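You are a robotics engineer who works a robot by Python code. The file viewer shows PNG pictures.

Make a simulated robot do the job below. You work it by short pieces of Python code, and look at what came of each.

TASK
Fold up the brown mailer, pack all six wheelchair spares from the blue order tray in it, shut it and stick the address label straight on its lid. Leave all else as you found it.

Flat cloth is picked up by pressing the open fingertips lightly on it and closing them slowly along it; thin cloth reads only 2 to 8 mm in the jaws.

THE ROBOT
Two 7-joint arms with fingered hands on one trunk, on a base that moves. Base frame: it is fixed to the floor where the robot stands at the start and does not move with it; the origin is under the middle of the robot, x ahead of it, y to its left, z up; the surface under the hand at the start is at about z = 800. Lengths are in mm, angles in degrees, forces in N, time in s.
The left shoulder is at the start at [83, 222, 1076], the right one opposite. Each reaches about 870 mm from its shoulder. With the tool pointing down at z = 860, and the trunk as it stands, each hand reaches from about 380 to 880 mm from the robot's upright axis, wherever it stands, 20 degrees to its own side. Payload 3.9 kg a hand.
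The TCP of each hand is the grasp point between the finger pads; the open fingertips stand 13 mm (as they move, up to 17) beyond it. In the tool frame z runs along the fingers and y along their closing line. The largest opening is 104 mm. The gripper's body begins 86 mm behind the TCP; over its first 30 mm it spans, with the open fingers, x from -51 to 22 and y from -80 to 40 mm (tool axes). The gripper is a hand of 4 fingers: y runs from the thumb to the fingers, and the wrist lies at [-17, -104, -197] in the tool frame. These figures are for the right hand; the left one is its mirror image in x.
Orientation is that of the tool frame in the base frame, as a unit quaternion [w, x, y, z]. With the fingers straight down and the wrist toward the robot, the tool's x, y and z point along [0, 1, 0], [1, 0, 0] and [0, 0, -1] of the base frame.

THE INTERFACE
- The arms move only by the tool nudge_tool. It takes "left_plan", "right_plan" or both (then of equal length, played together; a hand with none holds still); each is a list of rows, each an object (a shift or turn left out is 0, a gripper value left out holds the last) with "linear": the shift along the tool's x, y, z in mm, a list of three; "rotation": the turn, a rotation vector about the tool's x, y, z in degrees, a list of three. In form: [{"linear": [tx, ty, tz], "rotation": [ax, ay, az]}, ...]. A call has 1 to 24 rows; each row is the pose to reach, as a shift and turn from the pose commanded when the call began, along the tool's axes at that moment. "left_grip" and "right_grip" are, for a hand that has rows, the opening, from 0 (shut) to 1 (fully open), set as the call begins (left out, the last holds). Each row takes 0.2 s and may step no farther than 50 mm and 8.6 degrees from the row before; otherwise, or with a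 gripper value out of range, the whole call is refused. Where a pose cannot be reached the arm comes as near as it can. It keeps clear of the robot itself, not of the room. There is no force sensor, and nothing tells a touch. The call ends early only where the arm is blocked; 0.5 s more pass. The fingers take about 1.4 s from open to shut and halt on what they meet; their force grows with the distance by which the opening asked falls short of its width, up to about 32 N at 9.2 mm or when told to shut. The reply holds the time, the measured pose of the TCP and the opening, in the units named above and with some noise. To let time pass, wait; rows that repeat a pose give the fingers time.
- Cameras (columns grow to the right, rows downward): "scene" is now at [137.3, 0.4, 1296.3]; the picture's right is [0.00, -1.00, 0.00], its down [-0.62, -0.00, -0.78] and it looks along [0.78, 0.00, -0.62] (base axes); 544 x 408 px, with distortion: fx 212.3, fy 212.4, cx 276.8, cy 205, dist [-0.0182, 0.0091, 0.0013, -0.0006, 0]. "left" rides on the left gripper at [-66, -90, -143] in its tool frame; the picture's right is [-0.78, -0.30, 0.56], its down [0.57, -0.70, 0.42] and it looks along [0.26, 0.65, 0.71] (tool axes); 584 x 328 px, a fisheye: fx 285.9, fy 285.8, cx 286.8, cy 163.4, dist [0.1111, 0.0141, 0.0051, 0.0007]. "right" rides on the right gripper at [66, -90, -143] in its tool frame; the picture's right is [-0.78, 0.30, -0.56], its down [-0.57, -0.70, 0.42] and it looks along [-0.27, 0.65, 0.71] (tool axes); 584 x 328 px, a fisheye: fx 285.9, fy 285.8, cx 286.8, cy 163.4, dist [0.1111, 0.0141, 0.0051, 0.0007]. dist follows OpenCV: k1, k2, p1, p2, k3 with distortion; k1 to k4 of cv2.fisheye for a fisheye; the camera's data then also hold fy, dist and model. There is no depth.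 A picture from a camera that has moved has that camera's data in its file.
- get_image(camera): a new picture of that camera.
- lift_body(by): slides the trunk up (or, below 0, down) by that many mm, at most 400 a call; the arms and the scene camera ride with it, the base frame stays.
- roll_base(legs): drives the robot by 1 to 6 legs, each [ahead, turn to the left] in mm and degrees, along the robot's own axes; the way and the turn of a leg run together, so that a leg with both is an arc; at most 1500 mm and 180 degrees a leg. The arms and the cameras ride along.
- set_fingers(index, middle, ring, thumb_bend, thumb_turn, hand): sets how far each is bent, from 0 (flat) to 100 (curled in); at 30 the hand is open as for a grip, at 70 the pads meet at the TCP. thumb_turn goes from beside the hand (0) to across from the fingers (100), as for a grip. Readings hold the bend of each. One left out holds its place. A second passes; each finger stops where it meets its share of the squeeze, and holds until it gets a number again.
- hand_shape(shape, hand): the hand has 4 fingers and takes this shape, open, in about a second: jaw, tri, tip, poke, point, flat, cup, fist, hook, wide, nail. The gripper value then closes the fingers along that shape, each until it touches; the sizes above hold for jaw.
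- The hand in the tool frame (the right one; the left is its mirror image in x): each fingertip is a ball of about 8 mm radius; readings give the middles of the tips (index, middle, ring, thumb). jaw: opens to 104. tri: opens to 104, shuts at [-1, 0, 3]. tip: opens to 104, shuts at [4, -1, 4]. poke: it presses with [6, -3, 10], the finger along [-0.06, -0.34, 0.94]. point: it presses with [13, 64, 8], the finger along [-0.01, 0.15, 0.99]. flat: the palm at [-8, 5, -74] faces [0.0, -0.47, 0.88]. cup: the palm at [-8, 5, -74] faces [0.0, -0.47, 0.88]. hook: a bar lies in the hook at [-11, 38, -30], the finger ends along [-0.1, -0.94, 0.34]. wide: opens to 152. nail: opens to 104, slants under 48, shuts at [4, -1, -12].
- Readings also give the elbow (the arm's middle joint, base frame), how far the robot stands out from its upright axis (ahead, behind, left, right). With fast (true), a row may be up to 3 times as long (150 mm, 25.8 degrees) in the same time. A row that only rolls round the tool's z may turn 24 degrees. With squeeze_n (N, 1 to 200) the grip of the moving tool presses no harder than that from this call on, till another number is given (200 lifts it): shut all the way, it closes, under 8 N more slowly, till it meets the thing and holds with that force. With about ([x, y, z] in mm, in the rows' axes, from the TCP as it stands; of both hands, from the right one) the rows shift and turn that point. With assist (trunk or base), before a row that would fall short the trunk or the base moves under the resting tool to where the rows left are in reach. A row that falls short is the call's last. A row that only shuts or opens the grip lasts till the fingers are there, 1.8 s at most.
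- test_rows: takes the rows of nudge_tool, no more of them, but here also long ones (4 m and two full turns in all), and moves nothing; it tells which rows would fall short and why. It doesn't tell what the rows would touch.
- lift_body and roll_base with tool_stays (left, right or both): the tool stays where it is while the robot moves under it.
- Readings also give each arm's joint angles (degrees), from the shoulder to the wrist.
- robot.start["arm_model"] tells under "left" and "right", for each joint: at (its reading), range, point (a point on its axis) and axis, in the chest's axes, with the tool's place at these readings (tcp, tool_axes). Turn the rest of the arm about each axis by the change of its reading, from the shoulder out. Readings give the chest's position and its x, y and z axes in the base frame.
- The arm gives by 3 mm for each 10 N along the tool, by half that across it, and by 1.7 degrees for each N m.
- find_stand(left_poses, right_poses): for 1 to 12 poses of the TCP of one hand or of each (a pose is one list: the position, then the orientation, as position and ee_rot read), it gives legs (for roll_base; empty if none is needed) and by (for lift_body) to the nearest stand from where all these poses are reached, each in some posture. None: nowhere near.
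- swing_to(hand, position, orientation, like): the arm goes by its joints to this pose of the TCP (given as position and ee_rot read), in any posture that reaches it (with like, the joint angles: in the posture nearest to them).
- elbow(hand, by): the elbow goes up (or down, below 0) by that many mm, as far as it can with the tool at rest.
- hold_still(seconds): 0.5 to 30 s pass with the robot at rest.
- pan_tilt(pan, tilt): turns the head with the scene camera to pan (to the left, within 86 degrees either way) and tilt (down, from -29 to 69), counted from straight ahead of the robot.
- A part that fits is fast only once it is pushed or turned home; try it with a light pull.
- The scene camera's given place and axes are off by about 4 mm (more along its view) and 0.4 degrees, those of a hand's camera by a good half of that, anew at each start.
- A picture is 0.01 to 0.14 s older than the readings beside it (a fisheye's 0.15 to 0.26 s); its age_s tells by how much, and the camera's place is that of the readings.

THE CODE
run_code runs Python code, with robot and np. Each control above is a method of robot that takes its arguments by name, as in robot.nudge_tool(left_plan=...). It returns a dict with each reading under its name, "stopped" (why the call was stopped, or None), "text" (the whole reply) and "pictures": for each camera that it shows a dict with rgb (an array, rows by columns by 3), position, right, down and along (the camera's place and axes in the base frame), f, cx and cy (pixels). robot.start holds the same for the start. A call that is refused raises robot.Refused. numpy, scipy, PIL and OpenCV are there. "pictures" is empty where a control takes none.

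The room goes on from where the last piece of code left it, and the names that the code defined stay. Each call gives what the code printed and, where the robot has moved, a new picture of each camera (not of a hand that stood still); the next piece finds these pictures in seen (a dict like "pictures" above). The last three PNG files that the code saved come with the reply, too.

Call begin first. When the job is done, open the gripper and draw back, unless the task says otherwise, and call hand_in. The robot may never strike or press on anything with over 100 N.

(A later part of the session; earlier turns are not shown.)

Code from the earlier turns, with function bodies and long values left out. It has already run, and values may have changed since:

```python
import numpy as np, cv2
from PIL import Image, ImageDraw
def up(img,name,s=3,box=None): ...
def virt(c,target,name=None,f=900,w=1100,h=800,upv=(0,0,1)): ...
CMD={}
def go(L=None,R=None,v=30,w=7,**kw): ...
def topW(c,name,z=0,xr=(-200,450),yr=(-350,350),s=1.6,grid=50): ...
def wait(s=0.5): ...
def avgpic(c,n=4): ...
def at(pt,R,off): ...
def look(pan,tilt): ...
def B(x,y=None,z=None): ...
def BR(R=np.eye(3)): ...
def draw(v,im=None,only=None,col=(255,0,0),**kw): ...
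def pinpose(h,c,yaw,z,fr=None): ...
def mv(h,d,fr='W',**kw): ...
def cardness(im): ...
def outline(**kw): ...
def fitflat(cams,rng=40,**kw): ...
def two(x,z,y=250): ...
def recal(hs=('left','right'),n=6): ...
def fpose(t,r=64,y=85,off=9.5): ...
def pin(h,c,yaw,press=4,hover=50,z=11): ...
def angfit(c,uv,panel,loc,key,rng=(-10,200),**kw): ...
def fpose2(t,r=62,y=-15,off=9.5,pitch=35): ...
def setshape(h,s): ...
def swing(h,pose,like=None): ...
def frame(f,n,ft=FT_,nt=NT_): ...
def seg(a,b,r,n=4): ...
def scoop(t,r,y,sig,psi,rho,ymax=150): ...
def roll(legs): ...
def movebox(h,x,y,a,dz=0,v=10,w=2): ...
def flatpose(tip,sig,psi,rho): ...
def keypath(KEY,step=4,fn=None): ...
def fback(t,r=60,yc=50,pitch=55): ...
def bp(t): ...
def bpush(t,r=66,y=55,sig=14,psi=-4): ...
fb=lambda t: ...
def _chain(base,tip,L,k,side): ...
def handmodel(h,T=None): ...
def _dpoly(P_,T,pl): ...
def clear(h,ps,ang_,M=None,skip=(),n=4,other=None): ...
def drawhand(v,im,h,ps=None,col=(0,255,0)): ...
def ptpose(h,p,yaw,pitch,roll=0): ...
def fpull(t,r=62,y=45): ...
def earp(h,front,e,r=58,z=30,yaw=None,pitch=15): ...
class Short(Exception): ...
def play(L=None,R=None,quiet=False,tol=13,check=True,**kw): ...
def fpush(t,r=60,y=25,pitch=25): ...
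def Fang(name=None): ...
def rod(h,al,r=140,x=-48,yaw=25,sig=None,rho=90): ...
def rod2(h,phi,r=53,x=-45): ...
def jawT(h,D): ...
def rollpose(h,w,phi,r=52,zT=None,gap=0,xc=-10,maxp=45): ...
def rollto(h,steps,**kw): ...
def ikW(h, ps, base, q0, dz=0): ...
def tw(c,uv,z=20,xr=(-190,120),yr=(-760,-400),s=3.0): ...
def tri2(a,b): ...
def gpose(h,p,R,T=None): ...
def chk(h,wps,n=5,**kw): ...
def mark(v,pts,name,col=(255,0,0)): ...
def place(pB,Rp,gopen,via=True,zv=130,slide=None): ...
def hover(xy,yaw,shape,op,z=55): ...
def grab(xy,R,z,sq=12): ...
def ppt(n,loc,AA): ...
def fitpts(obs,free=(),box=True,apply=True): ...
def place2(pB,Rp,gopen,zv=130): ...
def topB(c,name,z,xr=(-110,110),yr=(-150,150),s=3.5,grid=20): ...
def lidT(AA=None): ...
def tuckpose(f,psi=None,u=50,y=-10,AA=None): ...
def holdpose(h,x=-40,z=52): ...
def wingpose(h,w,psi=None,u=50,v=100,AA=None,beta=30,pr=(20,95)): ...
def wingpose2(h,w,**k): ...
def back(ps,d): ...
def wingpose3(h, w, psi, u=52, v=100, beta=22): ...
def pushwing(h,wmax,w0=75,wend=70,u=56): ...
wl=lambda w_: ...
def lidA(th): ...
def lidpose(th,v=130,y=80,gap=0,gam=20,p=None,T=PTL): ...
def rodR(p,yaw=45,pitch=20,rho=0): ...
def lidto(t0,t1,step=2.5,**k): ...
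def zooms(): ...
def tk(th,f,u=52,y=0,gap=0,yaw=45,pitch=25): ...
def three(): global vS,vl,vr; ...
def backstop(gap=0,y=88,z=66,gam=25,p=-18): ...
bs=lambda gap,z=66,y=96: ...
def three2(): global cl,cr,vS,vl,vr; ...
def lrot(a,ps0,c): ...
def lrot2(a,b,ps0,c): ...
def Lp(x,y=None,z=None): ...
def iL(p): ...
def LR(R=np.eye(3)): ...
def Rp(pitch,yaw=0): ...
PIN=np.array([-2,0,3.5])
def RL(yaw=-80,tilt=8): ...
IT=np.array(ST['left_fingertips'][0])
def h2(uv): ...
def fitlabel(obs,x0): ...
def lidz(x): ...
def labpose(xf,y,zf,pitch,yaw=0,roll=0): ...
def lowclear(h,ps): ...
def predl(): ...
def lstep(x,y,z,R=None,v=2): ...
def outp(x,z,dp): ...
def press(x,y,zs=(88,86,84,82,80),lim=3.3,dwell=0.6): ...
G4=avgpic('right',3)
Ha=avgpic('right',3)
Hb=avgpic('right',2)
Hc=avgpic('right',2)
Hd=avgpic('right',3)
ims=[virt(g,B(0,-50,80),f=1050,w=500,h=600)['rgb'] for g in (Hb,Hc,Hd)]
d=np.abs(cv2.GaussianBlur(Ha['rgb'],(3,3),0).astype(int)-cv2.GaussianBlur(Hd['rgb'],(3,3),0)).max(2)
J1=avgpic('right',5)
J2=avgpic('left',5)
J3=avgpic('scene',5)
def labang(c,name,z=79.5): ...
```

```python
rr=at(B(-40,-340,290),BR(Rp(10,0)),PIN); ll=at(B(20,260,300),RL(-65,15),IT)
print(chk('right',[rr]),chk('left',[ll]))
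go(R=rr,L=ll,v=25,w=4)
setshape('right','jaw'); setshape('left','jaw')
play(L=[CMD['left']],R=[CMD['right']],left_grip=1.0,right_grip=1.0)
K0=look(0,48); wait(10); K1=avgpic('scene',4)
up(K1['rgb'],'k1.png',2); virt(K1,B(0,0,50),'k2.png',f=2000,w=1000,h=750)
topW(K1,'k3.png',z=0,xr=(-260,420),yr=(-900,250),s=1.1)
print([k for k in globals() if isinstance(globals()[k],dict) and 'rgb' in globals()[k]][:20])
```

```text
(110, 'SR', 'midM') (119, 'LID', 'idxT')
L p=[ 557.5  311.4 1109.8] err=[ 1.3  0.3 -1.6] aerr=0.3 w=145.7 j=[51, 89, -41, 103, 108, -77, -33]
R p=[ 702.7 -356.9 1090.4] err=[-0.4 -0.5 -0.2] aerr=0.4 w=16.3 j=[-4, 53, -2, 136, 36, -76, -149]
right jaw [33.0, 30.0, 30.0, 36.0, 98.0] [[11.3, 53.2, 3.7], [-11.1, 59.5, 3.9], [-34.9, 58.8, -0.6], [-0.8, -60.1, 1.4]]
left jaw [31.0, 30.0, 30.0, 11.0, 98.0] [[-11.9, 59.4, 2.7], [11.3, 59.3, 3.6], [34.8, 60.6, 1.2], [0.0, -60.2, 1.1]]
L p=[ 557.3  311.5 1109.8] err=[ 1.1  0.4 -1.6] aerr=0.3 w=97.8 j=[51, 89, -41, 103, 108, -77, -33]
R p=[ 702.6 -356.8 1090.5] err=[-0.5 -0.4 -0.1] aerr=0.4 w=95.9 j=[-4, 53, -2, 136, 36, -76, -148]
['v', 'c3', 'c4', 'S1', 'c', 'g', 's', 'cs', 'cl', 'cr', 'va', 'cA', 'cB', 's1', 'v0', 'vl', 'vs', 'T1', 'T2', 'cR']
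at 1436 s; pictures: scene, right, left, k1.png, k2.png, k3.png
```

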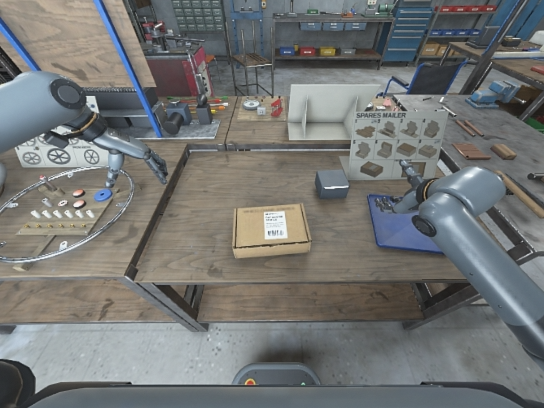

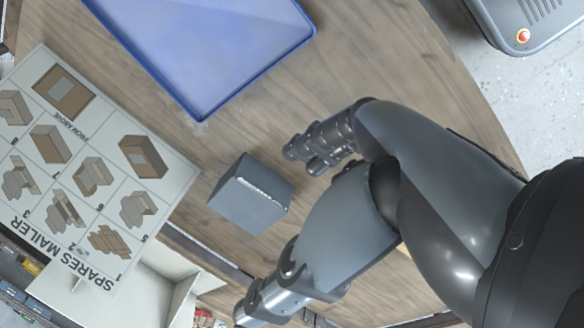

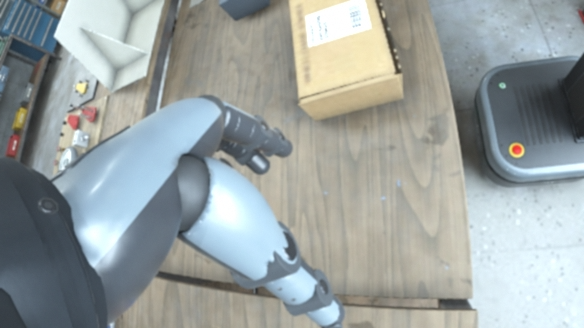

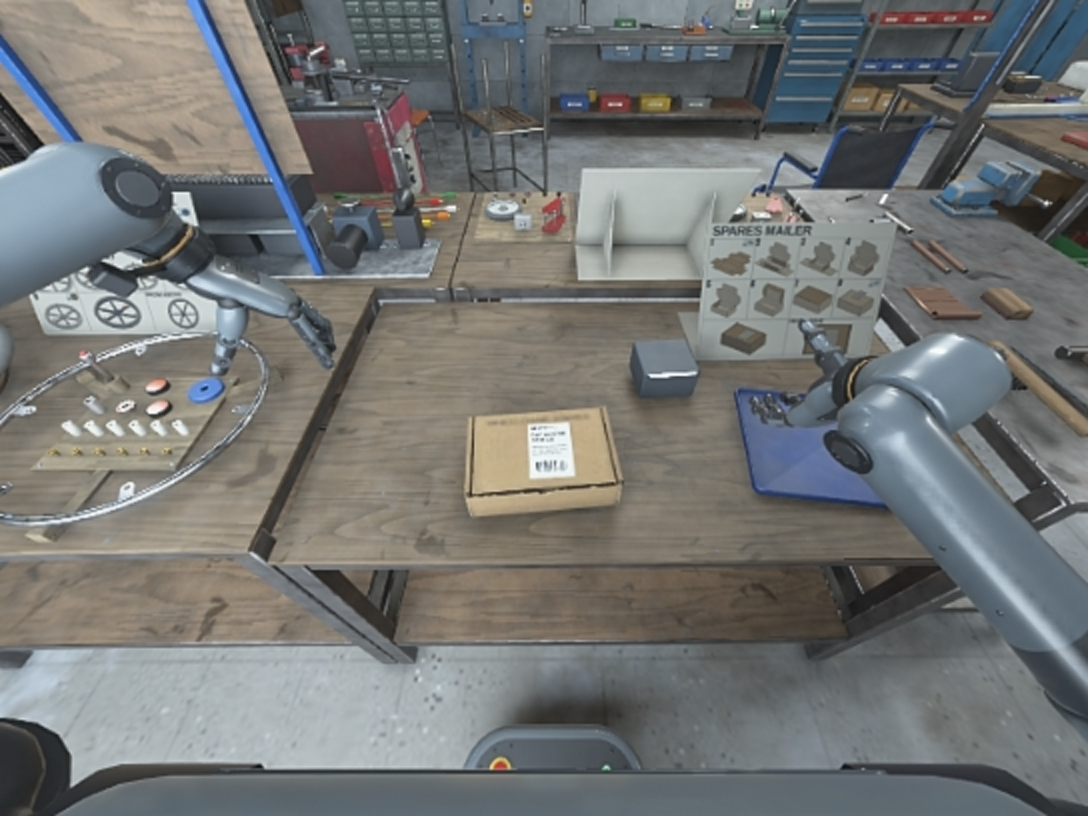

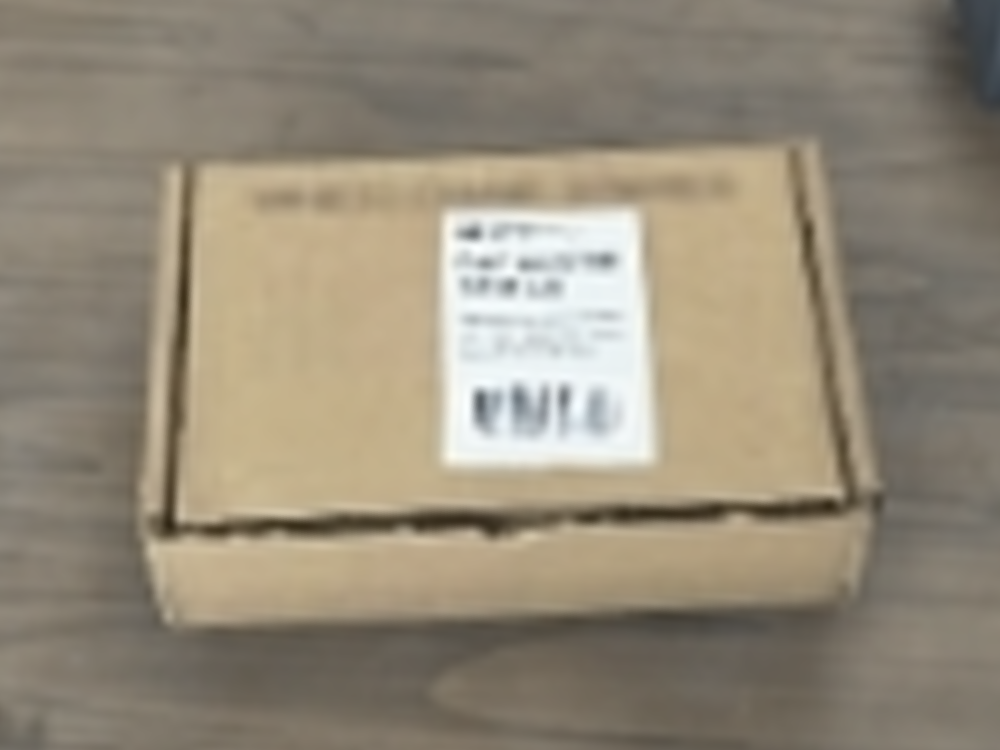

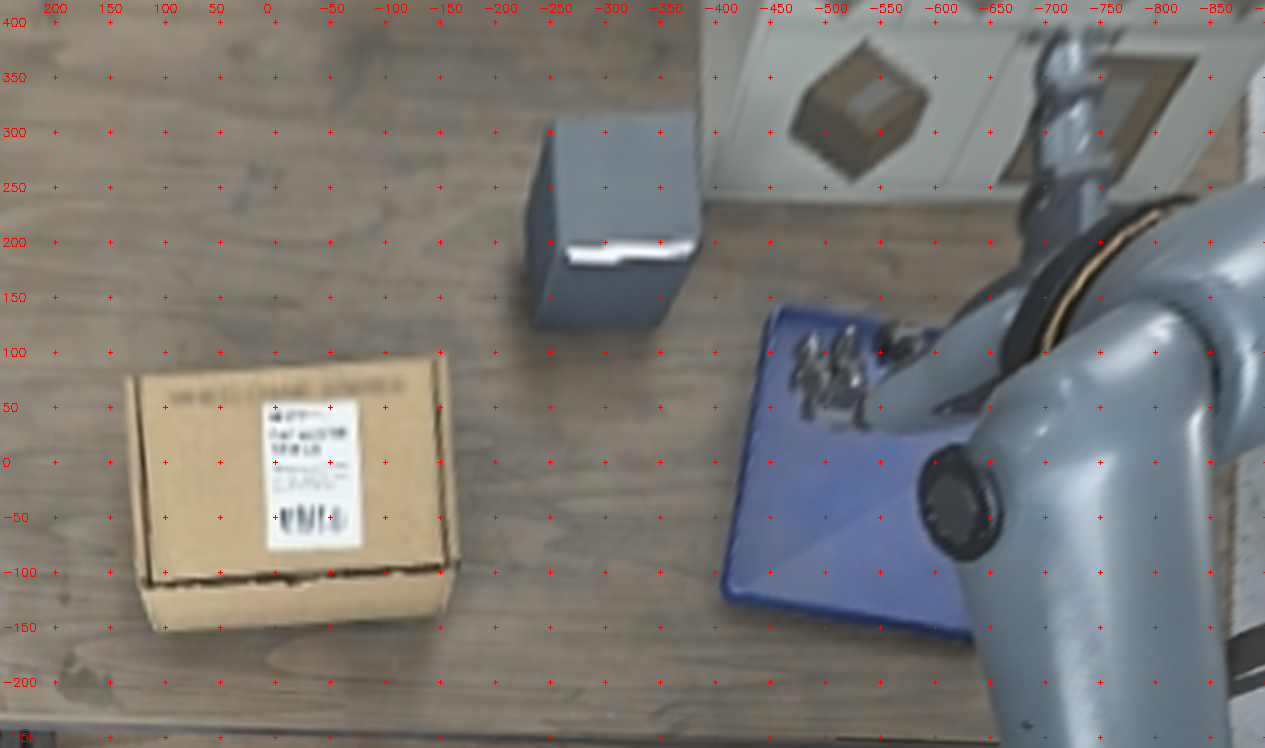

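Request:
hand_in()

```text
Handed in.
```

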